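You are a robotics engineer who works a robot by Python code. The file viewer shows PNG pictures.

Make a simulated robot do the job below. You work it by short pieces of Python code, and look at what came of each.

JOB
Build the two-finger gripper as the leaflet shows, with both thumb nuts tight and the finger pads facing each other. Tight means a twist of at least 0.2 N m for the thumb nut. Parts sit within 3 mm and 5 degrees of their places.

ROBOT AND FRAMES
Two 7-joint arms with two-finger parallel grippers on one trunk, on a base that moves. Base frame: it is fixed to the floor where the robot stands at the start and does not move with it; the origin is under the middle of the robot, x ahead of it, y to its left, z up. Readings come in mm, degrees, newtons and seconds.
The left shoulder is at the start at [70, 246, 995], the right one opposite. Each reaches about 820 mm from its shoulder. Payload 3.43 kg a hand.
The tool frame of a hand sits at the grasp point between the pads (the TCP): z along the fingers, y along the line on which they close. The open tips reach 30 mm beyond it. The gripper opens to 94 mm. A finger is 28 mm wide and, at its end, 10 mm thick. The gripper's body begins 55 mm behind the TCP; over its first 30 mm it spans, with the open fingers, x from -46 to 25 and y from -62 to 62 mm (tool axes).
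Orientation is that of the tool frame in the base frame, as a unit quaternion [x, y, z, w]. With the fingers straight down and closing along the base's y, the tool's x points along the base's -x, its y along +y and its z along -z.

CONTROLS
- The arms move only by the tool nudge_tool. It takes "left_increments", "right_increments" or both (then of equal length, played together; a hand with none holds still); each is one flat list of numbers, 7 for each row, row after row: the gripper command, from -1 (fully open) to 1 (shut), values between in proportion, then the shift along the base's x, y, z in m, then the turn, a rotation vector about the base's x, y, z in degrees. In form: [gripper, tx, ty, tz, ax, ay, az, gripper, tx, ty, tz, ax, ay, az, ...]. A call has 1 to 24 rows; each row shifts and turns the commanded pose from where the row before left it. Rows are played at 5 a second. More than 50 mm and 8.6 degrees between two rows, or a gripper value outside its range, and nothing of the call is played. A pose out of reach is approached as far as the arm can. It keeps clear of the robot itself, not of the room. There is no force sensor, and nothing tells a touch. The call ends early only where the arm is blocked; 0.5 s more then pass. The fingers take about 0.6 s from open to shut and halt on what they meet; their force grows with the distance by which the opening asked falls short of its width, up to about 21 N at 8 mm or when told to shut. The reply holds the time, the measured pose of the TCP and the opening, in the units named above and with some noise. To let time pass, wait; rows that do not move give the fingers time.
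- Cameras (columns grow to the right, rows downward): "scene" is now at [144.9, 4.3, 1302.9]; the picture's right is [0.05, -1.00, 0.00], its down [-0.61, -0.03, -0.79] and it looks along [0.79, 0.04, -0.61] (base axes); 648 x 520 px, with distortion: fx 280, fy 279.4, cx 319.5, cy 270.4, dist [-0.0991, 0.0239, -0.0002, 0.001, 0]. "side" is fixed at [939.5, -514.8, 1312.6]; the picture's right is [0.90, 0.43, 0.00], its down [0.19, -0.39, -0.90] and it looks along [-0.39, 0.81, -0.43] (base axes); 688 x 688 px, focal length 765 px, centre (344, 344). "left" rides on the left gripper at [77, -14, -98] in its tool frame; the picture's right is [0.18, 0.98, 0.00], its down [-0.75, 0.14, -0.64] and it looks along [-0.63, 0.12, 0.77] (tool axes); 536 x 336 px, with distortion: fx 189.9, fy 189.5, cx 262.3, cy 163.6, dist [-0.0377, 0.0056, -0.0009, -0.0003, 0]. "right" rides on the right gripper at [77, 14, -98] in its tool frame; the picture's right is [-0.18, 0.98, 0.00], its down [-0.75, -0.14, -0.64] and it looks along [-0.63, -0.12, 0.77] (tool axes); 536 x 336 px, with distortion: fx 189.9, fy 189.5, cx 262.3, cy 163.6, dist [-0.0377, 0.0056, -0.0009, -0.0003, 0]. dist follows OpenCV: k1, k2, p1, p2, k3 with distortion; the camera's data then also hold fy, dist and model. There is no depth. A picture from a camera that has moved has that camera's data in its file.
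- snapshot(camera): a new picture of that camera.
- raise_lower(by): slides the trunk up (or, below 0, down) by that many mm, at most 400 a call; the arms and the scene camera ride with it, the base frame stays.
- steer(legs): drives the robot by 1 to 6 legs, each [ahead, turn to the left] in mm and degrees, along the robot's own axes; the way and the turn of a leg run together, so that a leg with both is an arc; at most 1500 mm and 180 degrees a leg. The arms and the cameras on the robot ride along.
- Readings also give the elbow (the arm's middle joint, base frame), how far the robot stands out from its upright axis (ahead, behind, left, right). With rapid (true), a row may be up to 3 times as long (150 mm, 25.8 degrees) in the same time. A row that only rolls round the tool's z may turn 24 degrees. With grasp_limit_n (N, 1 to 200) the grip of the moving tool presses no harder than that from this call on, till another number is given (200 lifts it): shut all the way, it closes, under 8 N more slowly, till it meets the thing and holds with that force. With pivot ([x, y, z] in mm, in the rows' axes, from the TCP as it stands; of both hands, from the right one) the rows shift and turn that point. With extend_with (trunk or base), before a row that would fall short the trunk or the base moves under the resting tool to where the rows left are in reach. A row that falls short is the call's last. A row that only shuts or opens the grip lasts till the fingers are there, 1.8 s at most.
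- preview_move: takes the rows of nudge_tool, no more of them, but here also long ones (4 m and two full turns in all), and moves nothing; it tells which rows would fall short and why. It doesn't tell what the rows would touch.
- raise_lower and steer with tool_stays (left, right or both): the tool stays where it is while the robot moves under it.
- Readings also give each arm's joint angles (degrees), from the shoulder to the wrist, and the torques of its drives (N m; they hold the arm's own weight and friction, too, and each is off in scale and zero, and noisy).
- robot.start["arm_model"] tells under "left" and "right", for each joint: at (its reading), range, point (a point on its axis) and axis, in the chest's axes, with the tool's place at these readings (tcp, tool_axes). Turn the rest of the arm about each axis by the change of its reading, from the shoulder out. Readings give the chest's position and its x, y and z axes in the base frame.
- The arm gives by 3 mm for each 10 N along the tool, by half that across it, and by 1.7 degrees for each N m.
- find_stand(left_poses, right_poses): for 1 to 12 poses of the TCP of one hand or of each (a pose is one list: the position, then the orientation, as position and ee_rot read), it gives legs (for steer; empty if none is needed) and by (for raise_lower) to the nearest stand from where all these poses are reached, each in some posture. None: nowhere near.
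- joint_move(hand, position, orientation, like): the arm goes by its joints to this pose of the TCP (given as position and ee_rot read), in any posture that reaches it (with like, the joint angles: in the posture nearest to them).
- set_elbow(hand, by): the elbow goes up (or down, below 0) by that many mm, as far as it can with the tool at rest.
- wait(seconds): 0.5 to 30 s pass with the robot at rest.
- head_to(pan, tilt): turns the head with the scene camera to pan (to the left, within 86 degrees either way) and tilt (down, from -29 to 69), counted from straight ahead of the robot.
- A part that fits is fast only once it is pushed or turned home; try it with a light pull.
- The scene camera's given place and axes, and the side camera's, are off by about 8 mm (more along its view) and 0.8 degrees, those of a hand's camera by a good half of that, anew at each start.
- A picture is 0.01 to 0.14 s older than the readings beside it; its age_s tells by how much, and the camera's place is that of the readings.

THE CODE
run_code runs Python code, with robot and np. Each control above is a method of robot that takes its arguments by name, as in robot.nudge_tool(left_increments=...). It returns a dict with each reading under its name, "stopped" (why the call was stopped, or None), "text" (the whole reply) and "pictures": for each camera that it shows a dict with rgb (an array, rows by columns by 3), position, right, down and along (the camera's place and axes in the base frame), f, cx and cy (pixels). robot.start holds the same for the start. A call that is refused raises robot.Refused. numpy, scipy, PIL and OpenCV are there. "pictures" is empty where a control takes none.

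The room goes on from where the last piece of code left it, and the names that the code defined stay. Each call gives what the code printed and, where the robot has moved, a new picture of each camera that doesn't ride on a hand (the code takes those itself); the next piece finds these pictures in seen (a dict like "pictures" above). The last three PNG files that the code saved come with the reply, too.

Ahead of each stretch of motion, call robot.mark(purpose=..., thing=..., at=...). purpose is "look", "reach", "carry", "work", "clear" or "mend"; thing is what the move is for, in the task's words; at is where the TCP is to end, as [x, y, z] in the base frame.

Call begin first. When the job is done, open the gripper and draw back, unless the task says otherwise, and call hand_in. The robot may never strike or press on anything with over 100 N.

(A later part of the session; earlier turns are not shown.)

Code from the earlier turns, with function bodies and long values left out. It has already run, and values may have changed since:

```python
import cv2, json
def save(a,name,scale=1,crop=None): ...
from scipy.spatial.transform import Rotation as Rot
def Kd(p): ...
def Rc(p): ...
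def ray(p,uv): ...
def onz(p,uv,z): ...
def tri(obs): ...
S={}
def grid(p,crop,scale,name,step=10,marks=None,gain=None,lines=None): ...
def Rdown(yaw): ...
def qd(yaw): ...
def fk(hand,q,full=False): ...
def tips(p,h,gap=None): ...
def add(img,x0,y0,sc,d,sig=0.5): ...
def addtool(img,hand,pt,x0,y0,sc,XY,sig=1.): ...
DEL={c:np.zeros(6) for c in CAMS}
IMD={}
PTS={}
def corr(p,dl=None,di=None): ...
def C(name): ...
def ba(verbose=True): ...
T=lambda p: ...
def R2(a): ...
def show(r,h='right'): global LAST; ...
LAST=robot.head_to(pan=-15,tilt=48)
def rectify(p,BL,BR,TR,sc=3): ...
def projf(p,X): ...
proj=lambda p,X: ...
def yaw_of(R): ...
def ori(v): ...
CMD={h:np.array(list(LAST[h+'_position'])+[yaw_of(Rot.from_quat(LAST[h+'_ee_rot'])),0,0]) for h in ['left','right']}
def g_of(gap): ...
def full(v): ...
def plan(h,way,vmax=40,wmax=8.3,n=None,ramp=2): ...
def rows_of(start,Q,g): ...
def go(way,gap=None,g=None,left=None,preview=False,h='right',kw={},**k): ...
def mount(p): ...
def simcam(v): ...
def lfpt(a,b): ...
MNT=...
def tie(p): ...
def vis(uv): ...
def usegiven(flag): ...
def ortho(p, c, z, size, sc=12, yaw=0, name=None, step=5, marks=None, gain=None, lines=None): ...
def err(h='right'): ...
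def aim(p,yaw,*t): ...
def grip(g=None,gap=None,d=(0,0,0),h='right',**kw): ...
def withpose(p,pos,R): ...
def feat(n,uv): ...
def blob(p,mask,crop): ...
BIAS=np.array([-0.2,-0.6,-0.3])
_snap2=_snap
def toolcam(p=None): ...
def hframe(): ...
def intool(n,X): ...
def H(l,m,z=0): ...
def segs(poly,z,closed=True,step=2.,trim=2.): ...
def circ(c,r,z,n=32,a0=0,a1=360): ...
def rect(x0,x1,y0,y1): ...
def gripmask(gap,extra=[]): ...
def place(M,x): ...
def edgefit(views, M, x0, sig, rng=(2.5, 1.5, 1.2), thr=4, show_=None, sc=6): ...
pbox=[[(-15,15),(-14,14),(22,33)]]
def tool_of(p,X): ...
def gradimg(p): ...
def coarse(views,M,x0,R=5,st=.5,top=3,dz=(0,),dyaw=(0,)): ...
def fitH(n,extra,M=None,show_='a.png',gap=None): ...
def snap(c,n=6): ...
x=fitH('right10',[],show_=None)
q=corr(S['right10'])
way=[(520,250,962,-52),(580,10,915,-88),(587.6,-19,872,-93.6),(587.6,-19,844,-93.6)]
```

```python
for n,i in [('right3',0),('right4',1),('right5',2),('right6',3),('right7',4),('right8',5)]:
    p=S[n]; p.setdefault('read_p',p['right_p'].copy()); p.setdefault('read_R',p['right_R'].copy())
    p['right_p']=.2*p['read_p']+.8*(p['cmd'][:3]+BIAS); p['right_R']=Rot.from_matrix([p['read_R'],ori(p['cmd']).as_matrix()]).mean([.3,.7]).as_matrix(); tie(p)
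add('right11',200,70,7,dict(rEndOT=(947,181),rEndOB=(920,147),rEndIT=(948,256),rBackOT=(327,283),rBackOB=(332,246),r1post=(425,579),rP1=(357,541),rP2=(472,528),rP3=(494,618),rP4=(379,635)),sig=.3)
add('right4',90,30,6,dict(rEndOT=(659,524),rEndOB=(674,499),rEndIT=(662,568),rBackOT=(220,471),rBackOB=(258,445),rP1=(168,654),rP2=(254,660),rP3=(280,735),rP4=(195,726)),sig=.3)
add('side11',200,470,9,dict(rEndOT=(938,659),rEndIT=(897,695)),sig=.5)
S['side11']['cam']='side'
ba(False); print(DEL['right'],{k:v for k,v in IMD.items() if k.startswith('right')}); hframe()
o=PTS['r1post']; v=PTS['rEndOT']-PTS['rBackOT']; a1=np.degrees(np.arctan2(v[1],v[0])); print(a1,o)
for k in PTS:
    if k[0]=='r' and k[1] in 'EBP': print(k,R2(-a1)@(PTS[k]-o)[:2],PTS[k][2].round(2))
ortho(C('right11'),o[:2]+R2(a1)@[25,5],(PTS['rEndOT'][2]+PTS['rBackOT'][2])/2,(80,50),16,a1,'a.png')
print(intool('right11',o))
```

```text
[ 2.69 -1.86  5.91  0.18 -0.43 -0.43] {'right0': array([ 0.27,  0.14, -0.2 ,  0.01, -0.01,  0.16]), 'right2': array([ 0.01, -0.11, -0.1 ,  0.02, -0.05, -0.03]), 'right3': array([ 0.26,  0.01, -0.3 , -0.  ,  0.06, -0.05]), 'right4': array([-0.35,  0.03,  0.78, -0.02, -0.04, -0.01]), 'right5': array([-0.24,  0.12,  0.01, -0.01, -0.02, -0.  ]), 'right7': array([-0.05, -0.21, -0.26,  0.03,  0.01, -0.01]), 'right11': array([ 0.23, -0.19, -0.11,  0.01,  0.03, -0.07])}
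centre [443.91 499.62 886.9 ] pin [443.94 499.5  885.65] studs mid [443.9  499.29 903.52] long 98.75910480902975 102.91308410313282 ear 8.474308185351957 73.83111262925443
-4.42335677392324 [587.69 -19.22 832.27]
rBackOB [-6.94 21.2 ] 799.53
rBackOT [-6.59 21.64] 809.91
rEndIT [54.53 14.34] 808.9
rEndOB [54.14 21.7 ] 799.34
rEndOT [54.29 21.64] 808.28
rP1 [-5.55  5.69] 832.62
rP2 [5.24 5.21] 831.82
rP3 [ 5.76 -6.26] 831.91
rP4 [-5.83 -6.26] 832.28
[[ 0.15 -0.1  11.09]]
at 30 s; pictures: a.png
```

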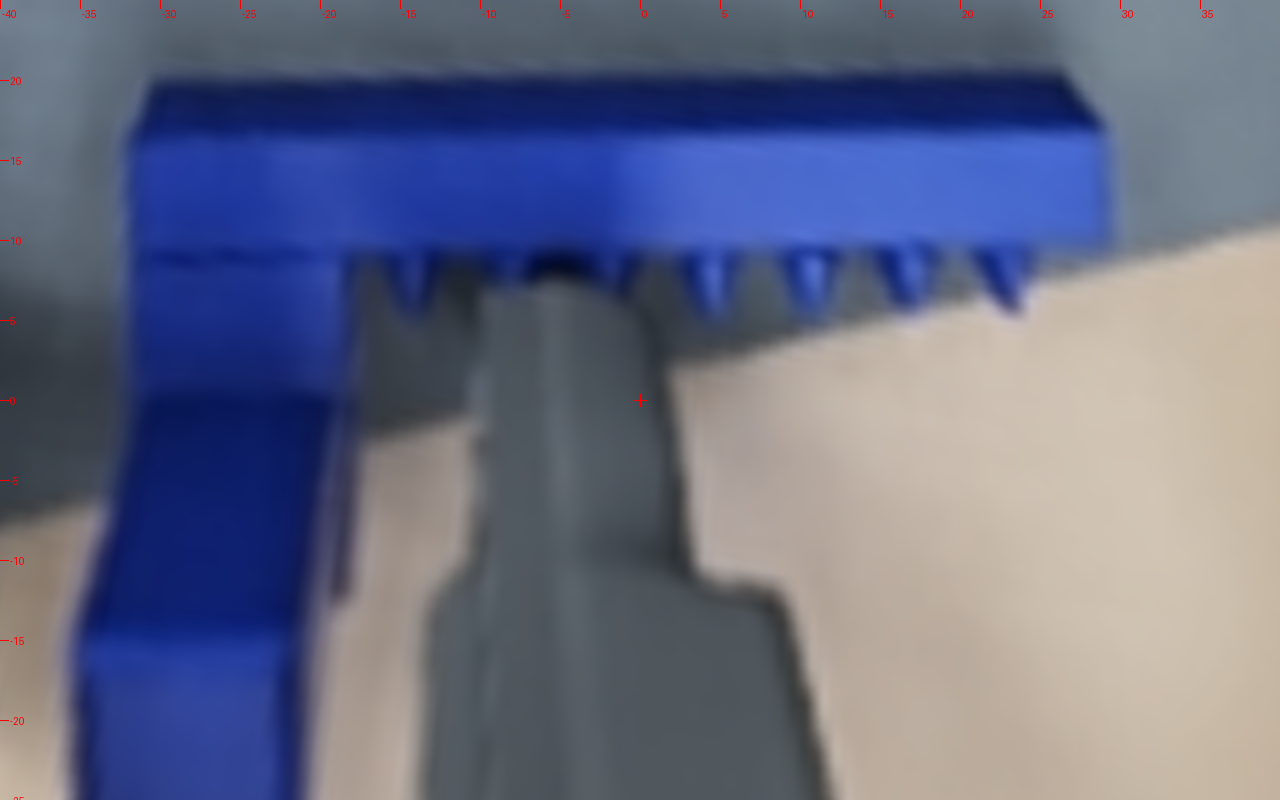

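```python
grip(1)
S['right12']=snap('right',10)
# rack model: origin at the post's axis, level of the bar's top
MR=np.vstack([segs([(-6.7,6),(-6.7,22.1),(54.3,22.1),(54.3,14.7)],0,False,1.5,1.5),segs([(-6.7,22.1),(54.3,22.1)],-9.7,False,1.5,1.5),segs(rect(-5.7,5.7,-5.7,5.7),23.2,True,1.5,1.5),segs([(6.7,6),(6.7,14.7)],0,False,1.5,1.5)])
def vcam(p):
    # the hand camera in an upright frame that rides on the tool: origin TCP, yaw 0
    q=dict(p); t,Rm=MNT['right']; R=Rdown(0).as_matrix(); q['position']=R@t; q['right'],q['down'],q['along']=(R@Rm).T; return corr(q)
def smask(gap):
    tcam=toolcam(); m=np.zeros((336,536),np.uint8)
    for b in [[(-14,14),(s*(gap/2+1.5),s*(gap/2+10.5)),(0,30)] for s in(-1,1)]+[[(-15,15),(s*(gap/2-.5),s*(gap/2+16)),(-55,1)] for s in(-1,1)]:
        P_=np.array([[x,y,z] for x in b[0] for y in b[1] for z in b[2]]); cv2.fillConvexPoly(m,cv2.convexHull(projf(tcam,P_).round().astype(np.int32)),1)
    cv2.fillPoly(m,[np.array([(120,223),(396,195),(437,258),(480,336),(55,336),(84,280)],np.int32)],1)
    return cv2.dilate(m,np.ones((5,5),np.uint8))
xr11=edgefit([(vcam(S['right11']),smask(29.5))],MR,[0,0,-34.3,89.3],[2,2,.3,2],show_='a.png')
xr=edgefit([(vcam(S['right12']),smask(LAST['right_finger_gap']))],MR,[0,0,-34.3,90],[2,2,.3,2],show_='b.png')
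```

```text
t 30.8 stop None | p [587.4, -19.2, 841.9] yaw,tilt [-93.56   0.    -0.  ] gap 10.7 
 q [141.9, 119.3, 47.1, 122.3, 23.0, 134.3, -93.7] tq [3.95, -12.75, 8.46, 2.18, 0.06, 0.09, 0.06] elbow [329.8, -217.9, 948.6] chest [44.9, 203.8, 1058.2] base [44.9, 203.0, 32.9]
 cmd [587.6 -19.  844.  -93.6   0.    0. ] meas-cmd [-0.2 -0.2 -2.1]
  fit [  0.82  -0.24 -34.92  89.47] +- [0.2  0.11 0.43 0.11] n 118 med res 0.1
  fit [  0.44  -0.09 -34.15  89.43] +- [0.16 0.25 0.37 0.11] n 86 med res 0.09
at 31 s; pictures: scene, side, a.png, b.png
```

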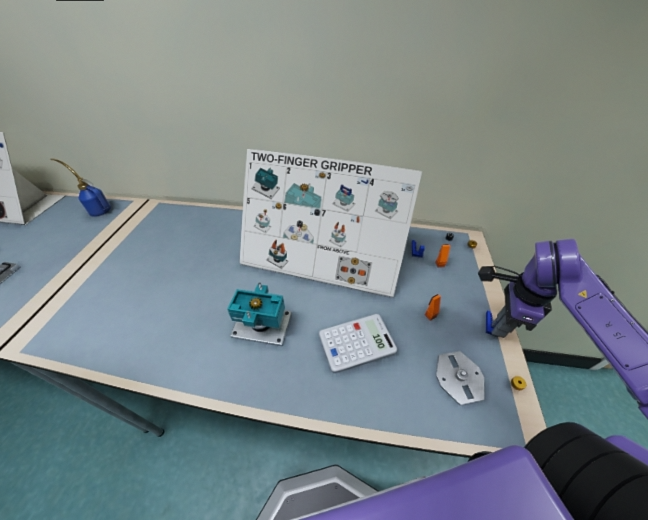

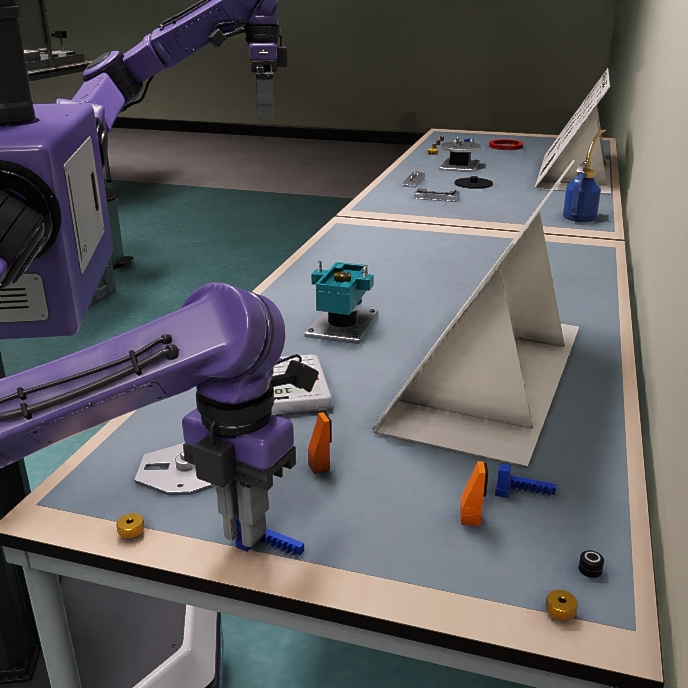

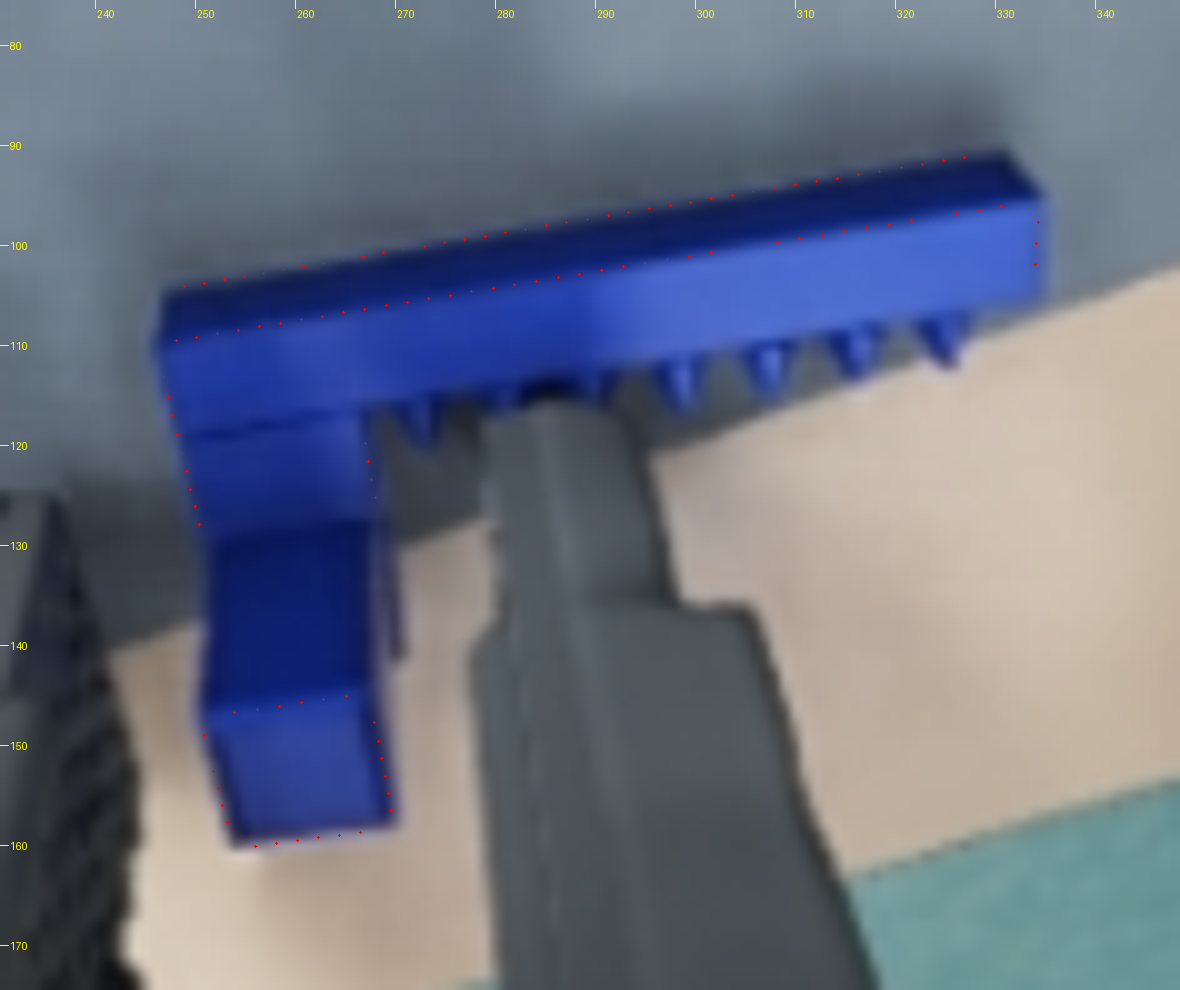

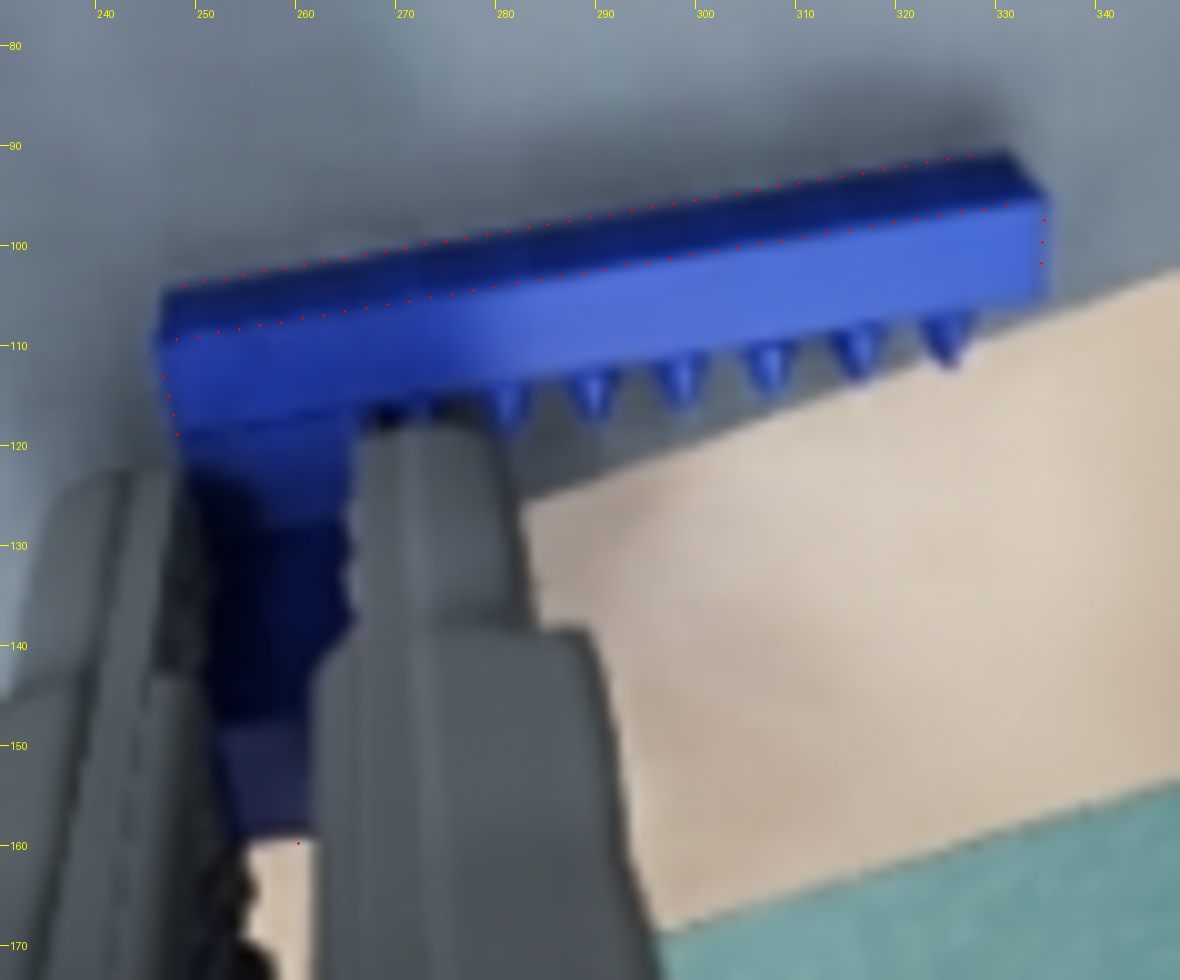

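```python
def tcp_for(target,tyaw,xin):
    psi=tyaw-xin[3]; return np.r_[target[:2]-R2(psi)@xin[:2],target[2]-xin[2],psi]
HC=np.array([443.7,499.6,887.2]); HY=98.7
t1=tcp_for(H(32.5,0,-.3),HY-180,xr); t1[:3]-=BIAS; print(t1)
robot.mark(purpose='carry',thing='first rack',at=[float(v) for v in t1[:3]])
way=[(586,-16,895,-95),(530,120,965,-120),(458,430,978,-162),t1+[0,0,38,0],t1+[0,0,13.5,0]]
go(way,preview=True)
go(way)
S['right13']=snap('right',10); S['side13']=snap('side',2)
grid(S['right13'],(200,50,400,200),6,'b.png',10)
rbox=[[(-8,24),(-8,56),(33,45)]]
x=fitH('right13',rbox)
xr=edgefit([(vcam(S['right13']),smask(10.7))],MR,xr,[1,.3,.2,2])
```

```text
[ 439.43  532.31  921.35 -170.73]
18 rows: every row is in reach
t 34.9 stop None | p [438.5, 532.0, 933.8] yaw,tilt [-170.71   -0.12   -0.1 ] gap 10.6 
 q [113.6, 1.3, 70.6, 71.8, 88.8, 97.4, 58.1] tq [15.63, 3.31, 8.21, -2.0, -0.08, 0.06, 0.09] elbow [450.2, 198.5, 1162.9] chest [44.6, 204.1, 1054.5] base [44.9, 203.0, 32.9]
 cmd [ 439.43  532.31  934.85 -170.73    0.      0.  ] meas-cmd [-0.93 -0.31 -1.05]
  coarse [(5.07, [444.2, 499.1, 887.2, 98.7]), (4.6, [442.2, 498.6, 887.2, 98.7]), (4.38, [446.2, 499.6, 887.2, 98.7])]
  fit [444.71 499.29 888.02  98.97] +- [0.09 0.08 0.15 0.1 ] n 132 med res 0.25
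right13 housing centre in tool [[ 0.29 32.93 46.4 ]] yaw rel 269.7010111370058
  fit [  0.17  -0.08 -34.15  90.24] +- [0.11 0.15 0.19 0.18] n 69 med res 0.1
at 35 s; pictures: scene, side, b.png, a.png
```

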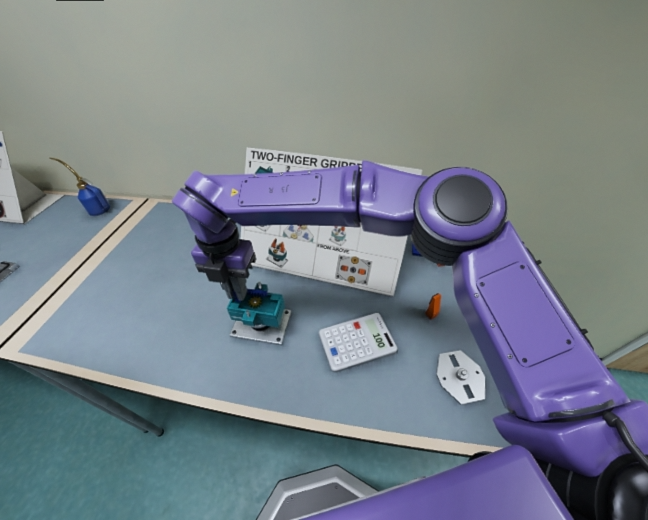

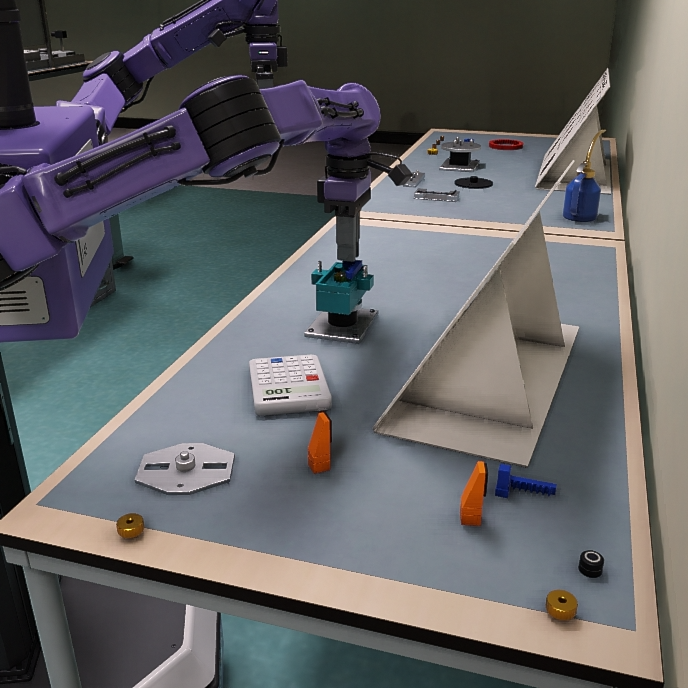

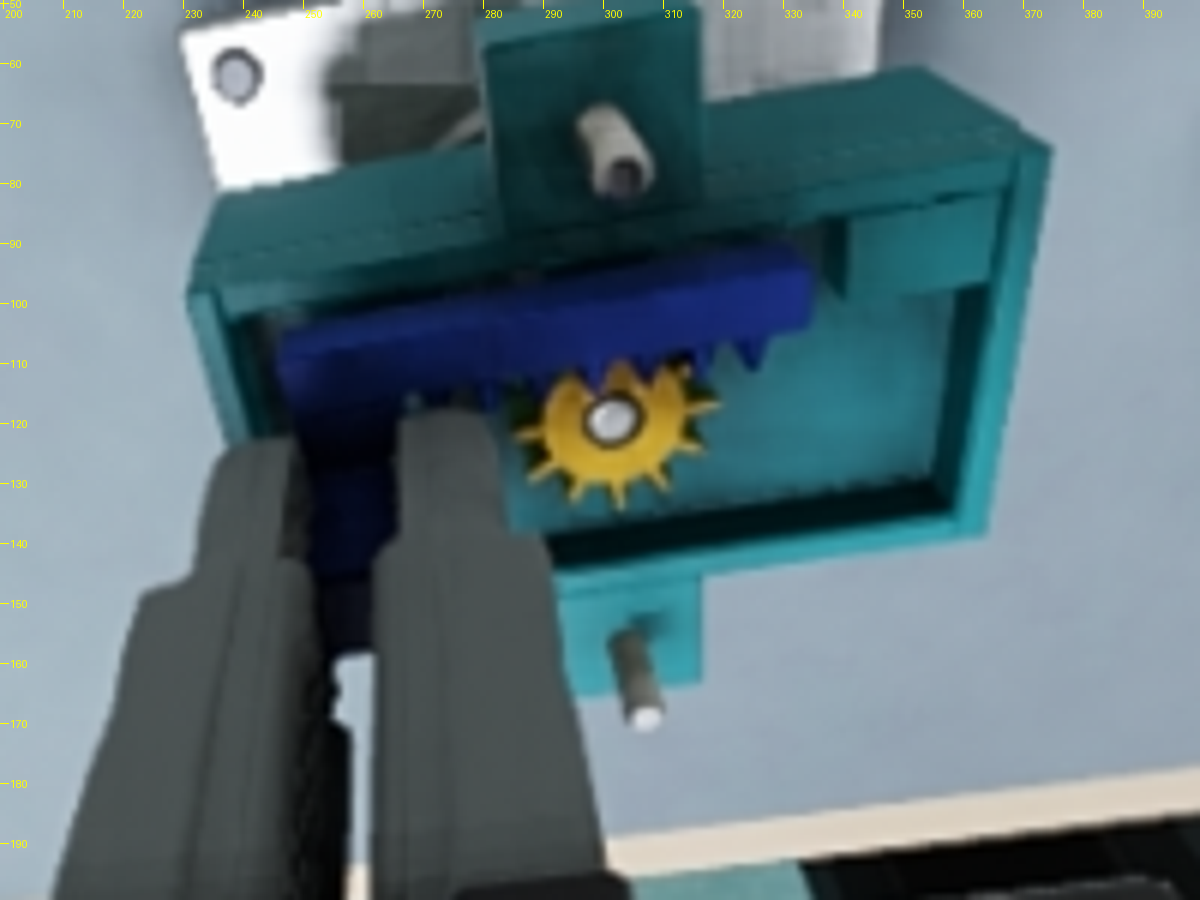

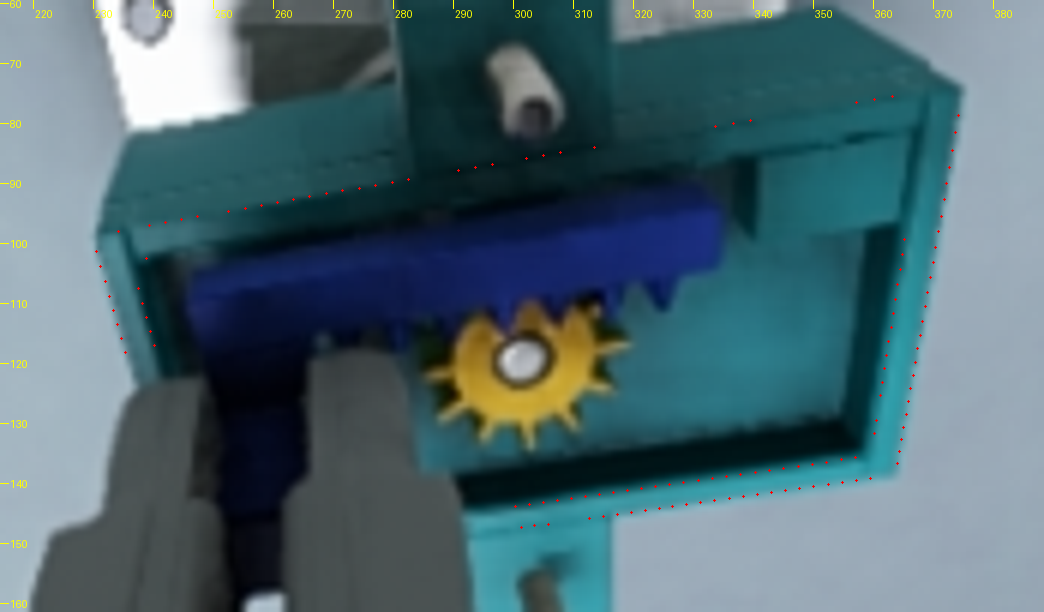

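```python
def bright(p,g=.55):
    q=dict(p); q['rgb']=(255*(p['rgb']/255.)**g).astype(np.uint8); q.pop('_g',None); return q
S['right13b']=bright(snap('right',20))
xr=edgefit([(vcam(S['right13b']),smask(10.7))],MR,xr,[1,.3,.2,2],show_='b.png')
x=fitH('right13b',rbox)
def vH(n,x): p=S[n]; v=tool_of(p,x[:3])[0]; return np.array([-v[0],v[1],-v[2],x[3]-yaw_of(p['right_R'])])
xh=vH('right13b',x); print(xh)
ortho(vcam(S['right13b']),(0,25),xr[2],(90,70),14,90,'c.png')
```

```text
fit [  0.07  -0.08 -34.02  90.19] +- [0.13 0.16 0.28 0.16] n 79 med res 0.13
  coarse [(5.07, [444.7, 499.1, 887.2, 98.7]), (4.5, [444.2, 503.6, 887.2, 98.7]), (4.39, [442.2, 499.1, 887.2, 98.7])]
  fit [444.67 499.23 887.61  99.22] +- [0.09 0.08 0.16 0.11] n 134 med res 0.28
right13b housing centre in tool [[ 0.24 32.98 46.82]] yaw rel 269.9503518853678
[ -0.24  32.98 -46.82 269.95]
at 35 s; pictures: b.png, a.png, c.png
```

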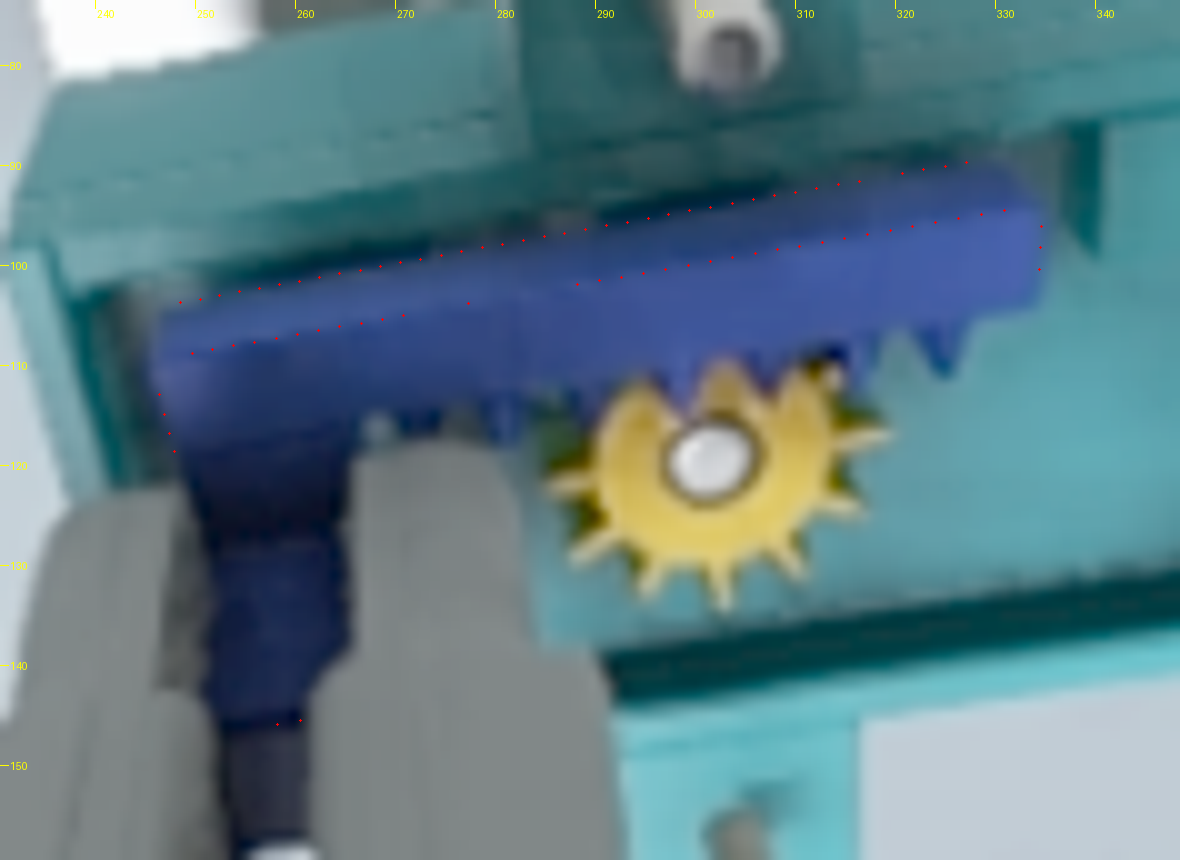

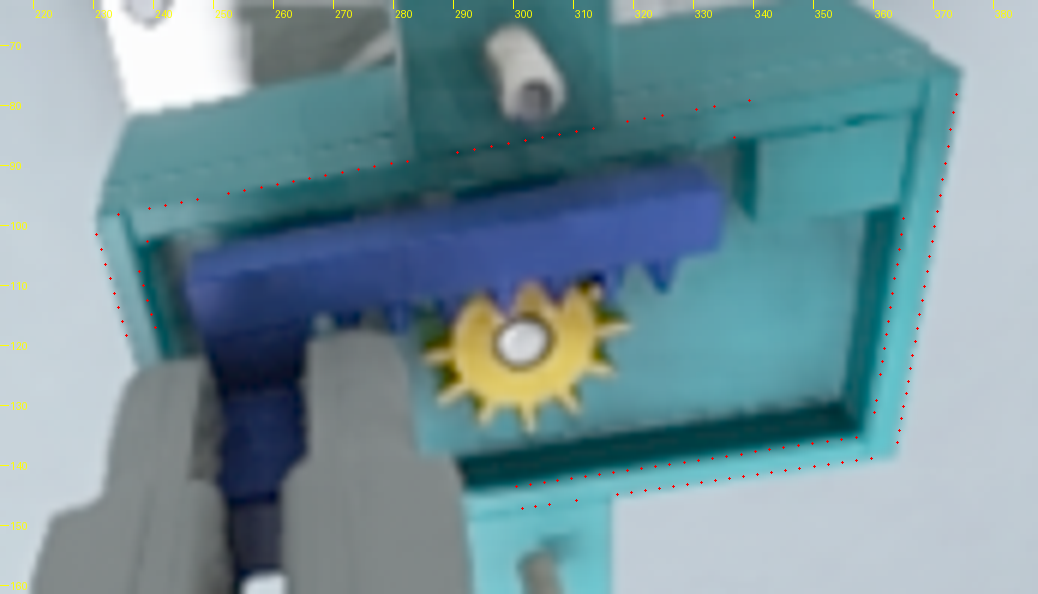

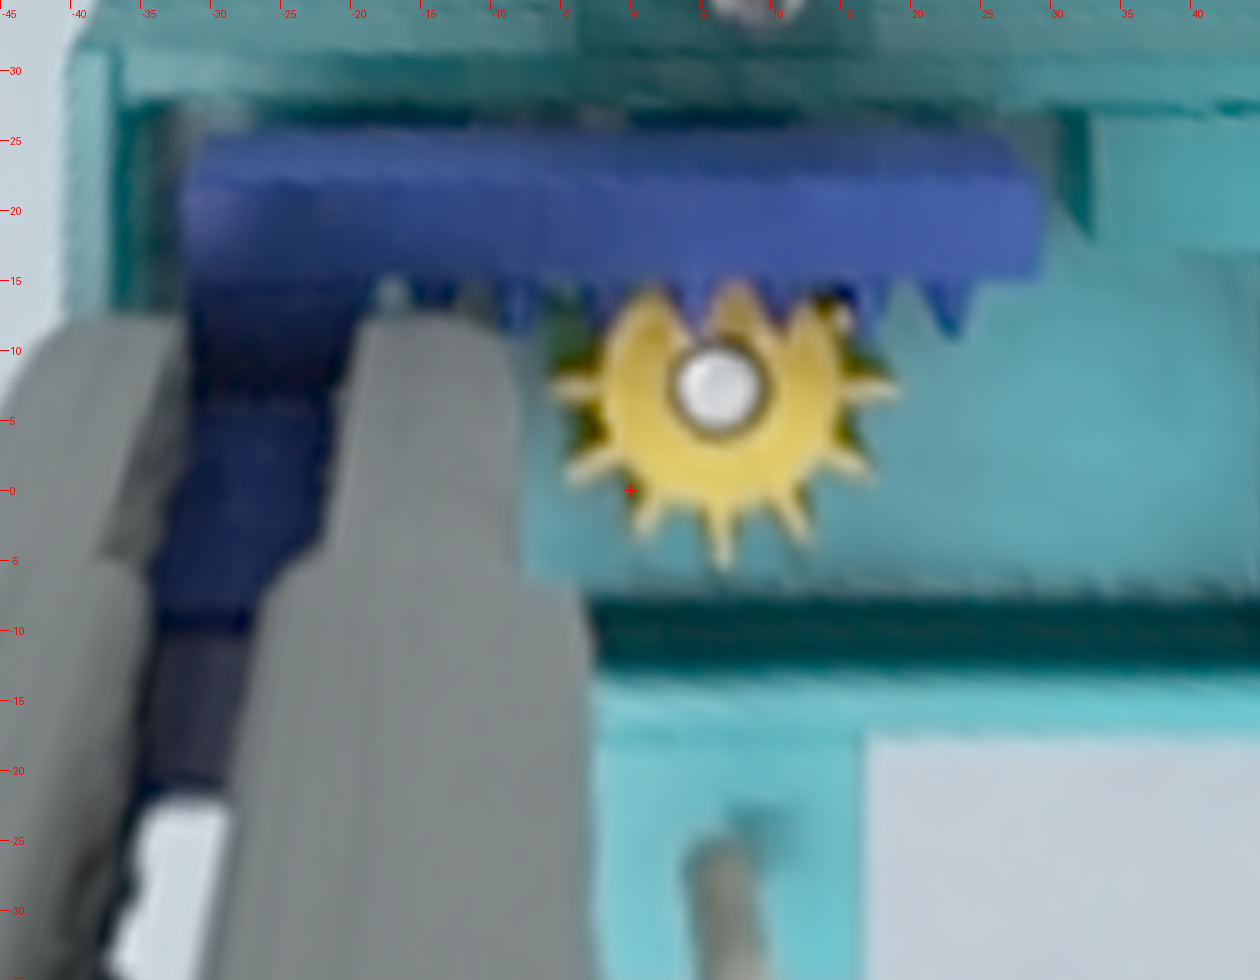

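```python
d=R2(CMD['right'][3])@[-.25,.45]
c=CMD['right'][:4].copy()
go([c+[d[0],d[1],-2.5,-.3],c+[d[0],d[1],-14.4,-.3]],vmax=4.5)
S['right14']=bright(snap('right',12))
xr=edgefit([(vcam(S['right14']),smask(10.7))],MR,xr,[1,.3,.3,2])
x=fitH('right14',rbox); print(vH('right14',x))
```

```text
t 36.3 stop None | p [437.6, 531.4, 921.9] yaw,tilt [-171.28   -0.22    0.13] gap 10.6 
 q [112.4, 1.9, 70.2, 72.8, 88.3, 95.8, 59.7] tq [14.04, 3.78, 6.49, -2.43, -0.27, 0.2, -0.03] elbow [456.8, 201.3, 1157.1] chest [43.8, 204.3, 1054.8] base [44.9, 203.0, 33.0]
 cmd [ 439.75  531.9   920.45 -171.03    0.      0.  ] meas-cmd [-2.15 -0.5   1.45]
  fit [ -0.74  -0.16 -34.06  89.64] +- [0.13 0.13 0.26 0.17] n 78 med res 0.19
  coarse [(5.4, [444.7, 501.1, 887.2, 98.7]), (4.77, [446.7, 501.1, 887.2, 98.7]), (4.43, [444.2, 504.6, 887.2, 98.7])]
  fit [443.97 500.1  885.95  99.11] +- [0.13 0.08 0.13 0.13] n 97 med res 0.31
right14 housing centre in tool [[-0.12 31.61 34.54]] yaw rel 270.2220921838605
[  0.12  31.61 -34.54 270.22]
at 36 s; pictures: scene, side, a.png
```

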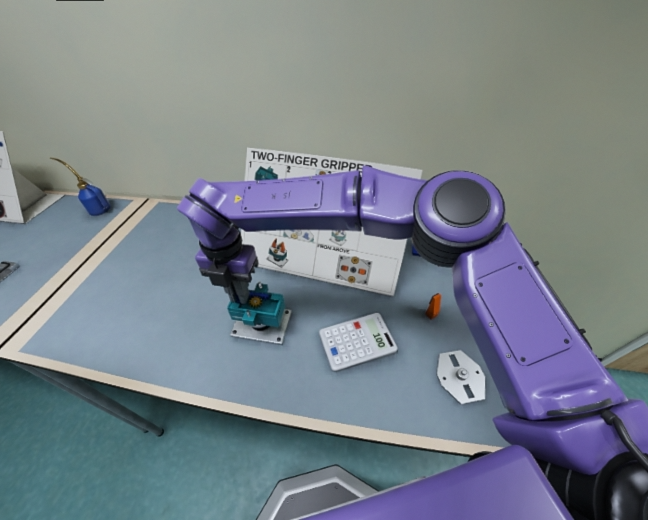

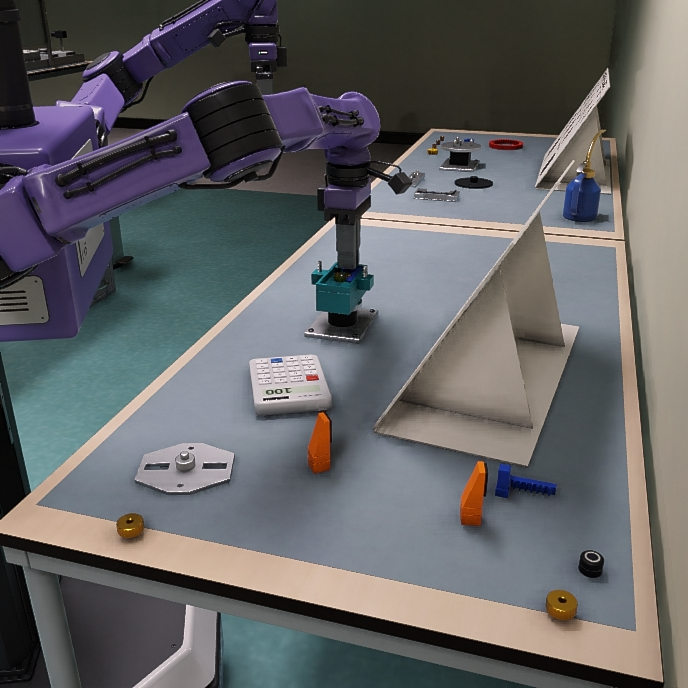

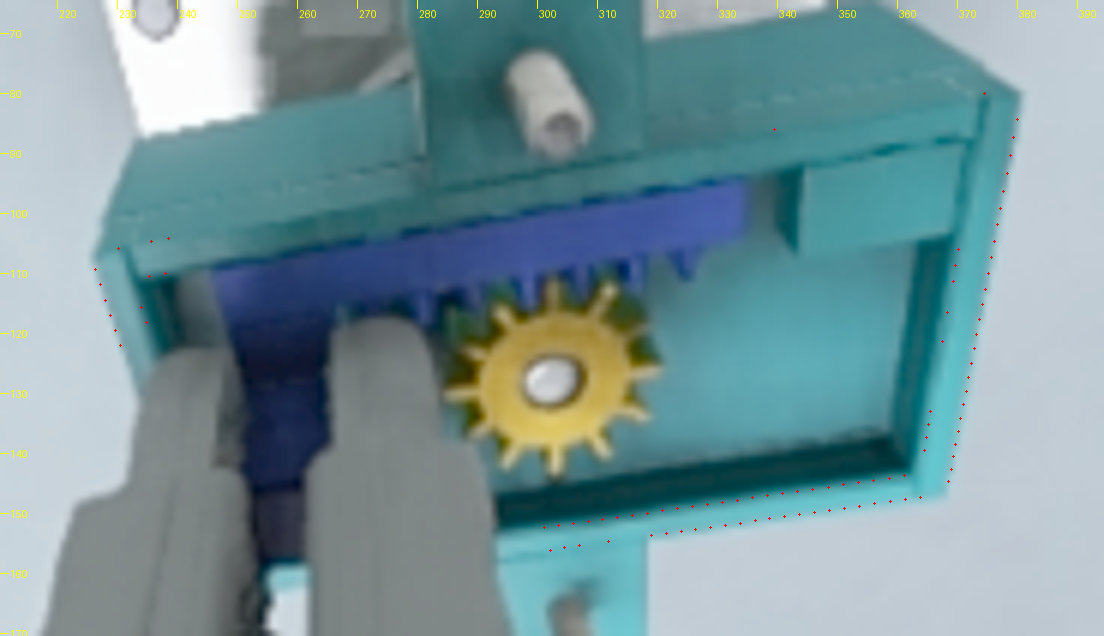

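```python
c=CMD['right'][:4].copy()
robot.mark(purpose='clear',thing='first rack',at=[float(c[0]),float(c[1]),965])
grip(gap=22)
go([c+[0,0,22,0],c+[2,-6,46,-3]],vmax=22)
S['right15']=bright(snap('right',12),.7)
x=fitH('right15',[],show_=None)
def relH(xp,xh): return np.r_[R2(-xh[3])@(xp[:2]-xh[:2]),xp[2]-xh[2],(xp[3]-xh[3]+180)%360-180]
MRin=np.vstack([segs([(-6.7,-7),(-6.7,22.1)],0,False,1.5,1.5),segs([(54.3,22.1),(54.3,14.7),(50,14.7)],0,False,1.5,1.5),segs(rect(-5.7,5.7,-5.7,5.7),23.2,True,1.5,1.5),segs([(-6.7,22.1),(54.3,22.1)],0,False,1.5,1.5)])
x1=edgefit([(corr(S['right15']),smask(22))],MRin,np.r_[x[:2]+R2(x[3])@[32.3,0],x[2]-.3,x[3]-180],[1,1,1,1],show_='a.png'); print('rack1 in housing',relH(x1,x))
v=[(C('side0'),None),(C('right0'),gripmask(94))]
print(onz(C('side0'),(555.7,483.5),809),onz(C('side0'),(505,465.5),832.2))
x2=coarse(v[:1],MR,[794,174,809,10],R=3,st=1,dyaw=(-6,-3,0,3,6,9))
x2=edgefit(v[:1],MR[np.abs(MR[:,2]+9.7)>1],x2,[3,3,.1,5],show_='b.png')
```

```text
t 37.1 stop None | p [439.1, 530.4, 919.2] yaw,tilt [-171.28   -0.23    0.02] gap 21.7 
 q [112.3, 2.0, 70.2, 73.0, 88.2, 95.7, 59.8] tq [16.25, 3.4, 8.87, -1.79, -0.02, 0.09, 0.1] elbow [459.2, 199.5, 1156.5] chest [45.2, 204.9, 1054.6] base [44.9, 203.0, 32.9]
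 cmd [ 439.75  531.9   920.45 -171.03    0.      0.  ] meas-cmd [-0.65 -1.5  -1.25]
t 38.3 stop None | p [440.2, 524.4, 967.0] yaw,tilt [-173.81   -0.22    0.13] gap 21.7 
 q [117.0, 2.8, 71.7, 72.2, 89.5, 100.7, 59.0] tq [15.86, 3.95, 7.86, -2.52, 0.02, 0.16, 0.09] elbow [449.7, 189.0, 1177.1] chest [45.4, 204.9, 1054.6] base [44.9, 203.0, 33.0]
 cmd [ 441.75  525.9   966.45 -174.03    0.      0.  ] meas-cmd [-1.55 -1.5   0.55]
  coarse [(5.02, [444.7, 499.6, 887.2, 98.7]), (4.49, [448.2, 500.1, 887.2, 98.7]), (4.41, [443.2, 498.6, 887.2, 98.7])]
  fit [444.34 499.36 886.74  98.73] +- [0.1  0.06 0.18 0.12] n 193 med res 0.31
right15 housing centre in tool [[ 0.24 25.98 79.57]] yaw rel 272.69829406043937
  fit [440.82 530.64 888.02 -81.16] +- [0.26 0.12 0.63 0.18] n 72 med res 0.15
rack1 in housing [  31.45   -1.27    1.28 -179.9 ]
[846.97 201.9  809.  ] [794.8  177.76 832.2 ]
  coarse [(3.73, [795.0, 174.0, 809.0, 7.0]), (3.63, [794.0, 176.0, 809.0, 4.0]), (3.53, [796.0, 172.0, 809.0, 10.0])]
  fit [795.11 173.77 809.01   5.92] +- [0.16 0.27 0.1  0.46] n 71 med res 0.2
at 38 s; pictures: scene, side, a.png, b.png
```

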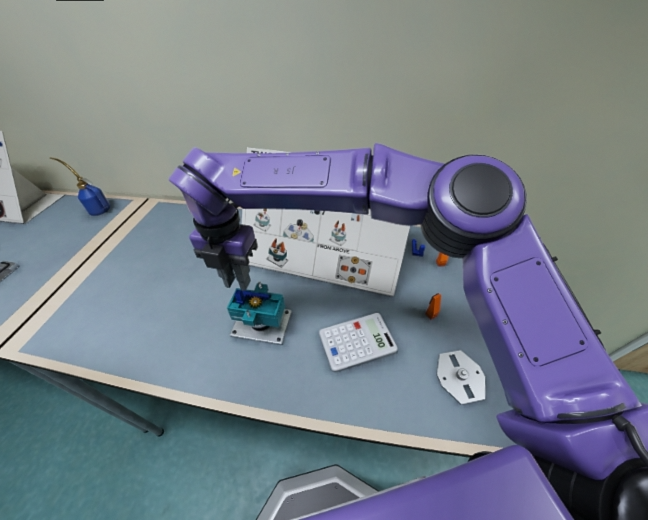

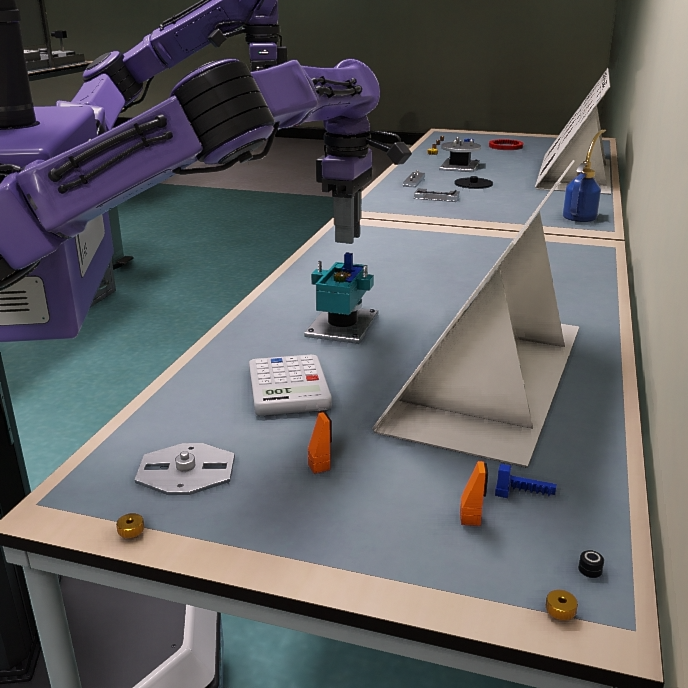

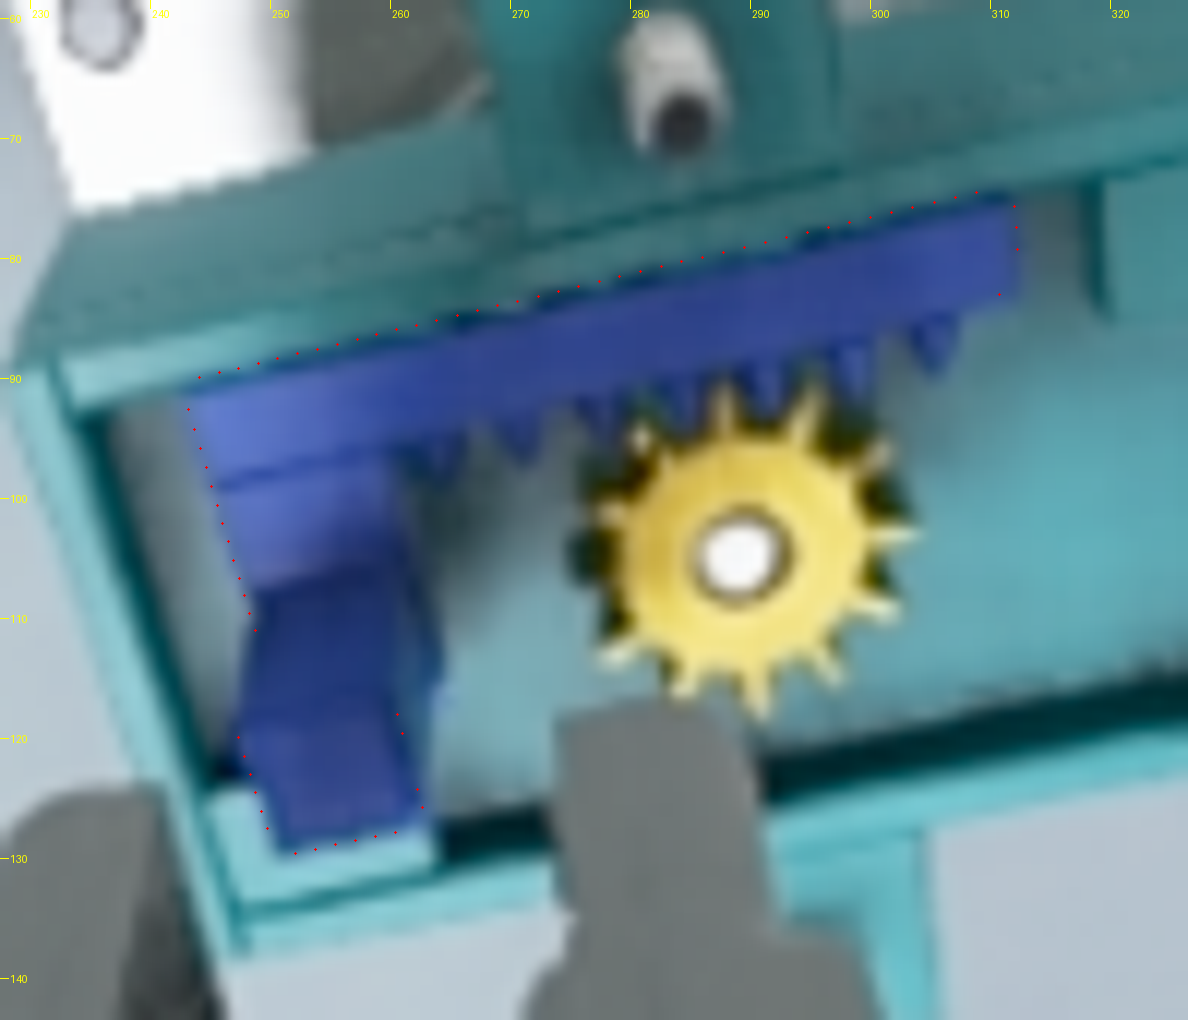

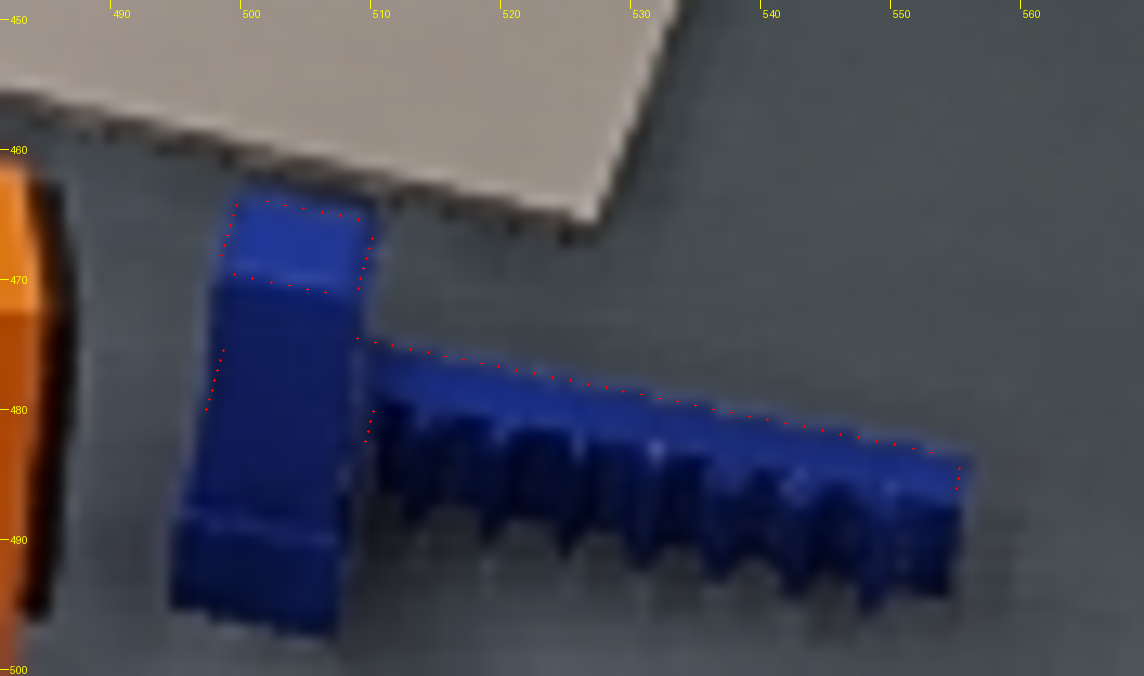

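```python
ortho(corr(S['right15']),x,x[2]-.3,(110,60),12,x[3],'c.png')
robot.mark(purpose='reach',thing='second rack',at=[795,171,844])
way=[(510,330,985,-200),(640,135,965,-240),(765,145,935,-260),(793,164,908,-264.1)]
go(way,preview=True)
go(way,gap=28)
S['right16']=snap('right',10); S['scene16']=snap('scene',2); S['side16']=snap('side',2)
grid(S['right16'],(0,0,536,336),2,'a.png',50)
grid(S['scene16'],(360,120,540,300),6,'b.png',20)
```

```text
17 rows: every row is in reach
t 42.2 stop None | p [792.4, 164.5, 906.9] yaw,tilt [95.68 -0.08  0.08] gap 27.9 
 q [114.1, 47.8, 53.8, 59.7, 82.0, 100.2, 91.9] tq [16.72, -5.18, 8.38, -1.58, -0.02, 0.05, 0.14] elbow [513.0, -20.8, 1125.4] chest [45.3, 204.6, 1054.6] base [44.9, 203.0, 32.9]
 cmd [ 793.   164.   908.  -264.1    0.     0. ] meas-cmd [-0.6  0.5 -1.1]
at 42 s; pictures: scene, side, c.png, a.png, b.png
```

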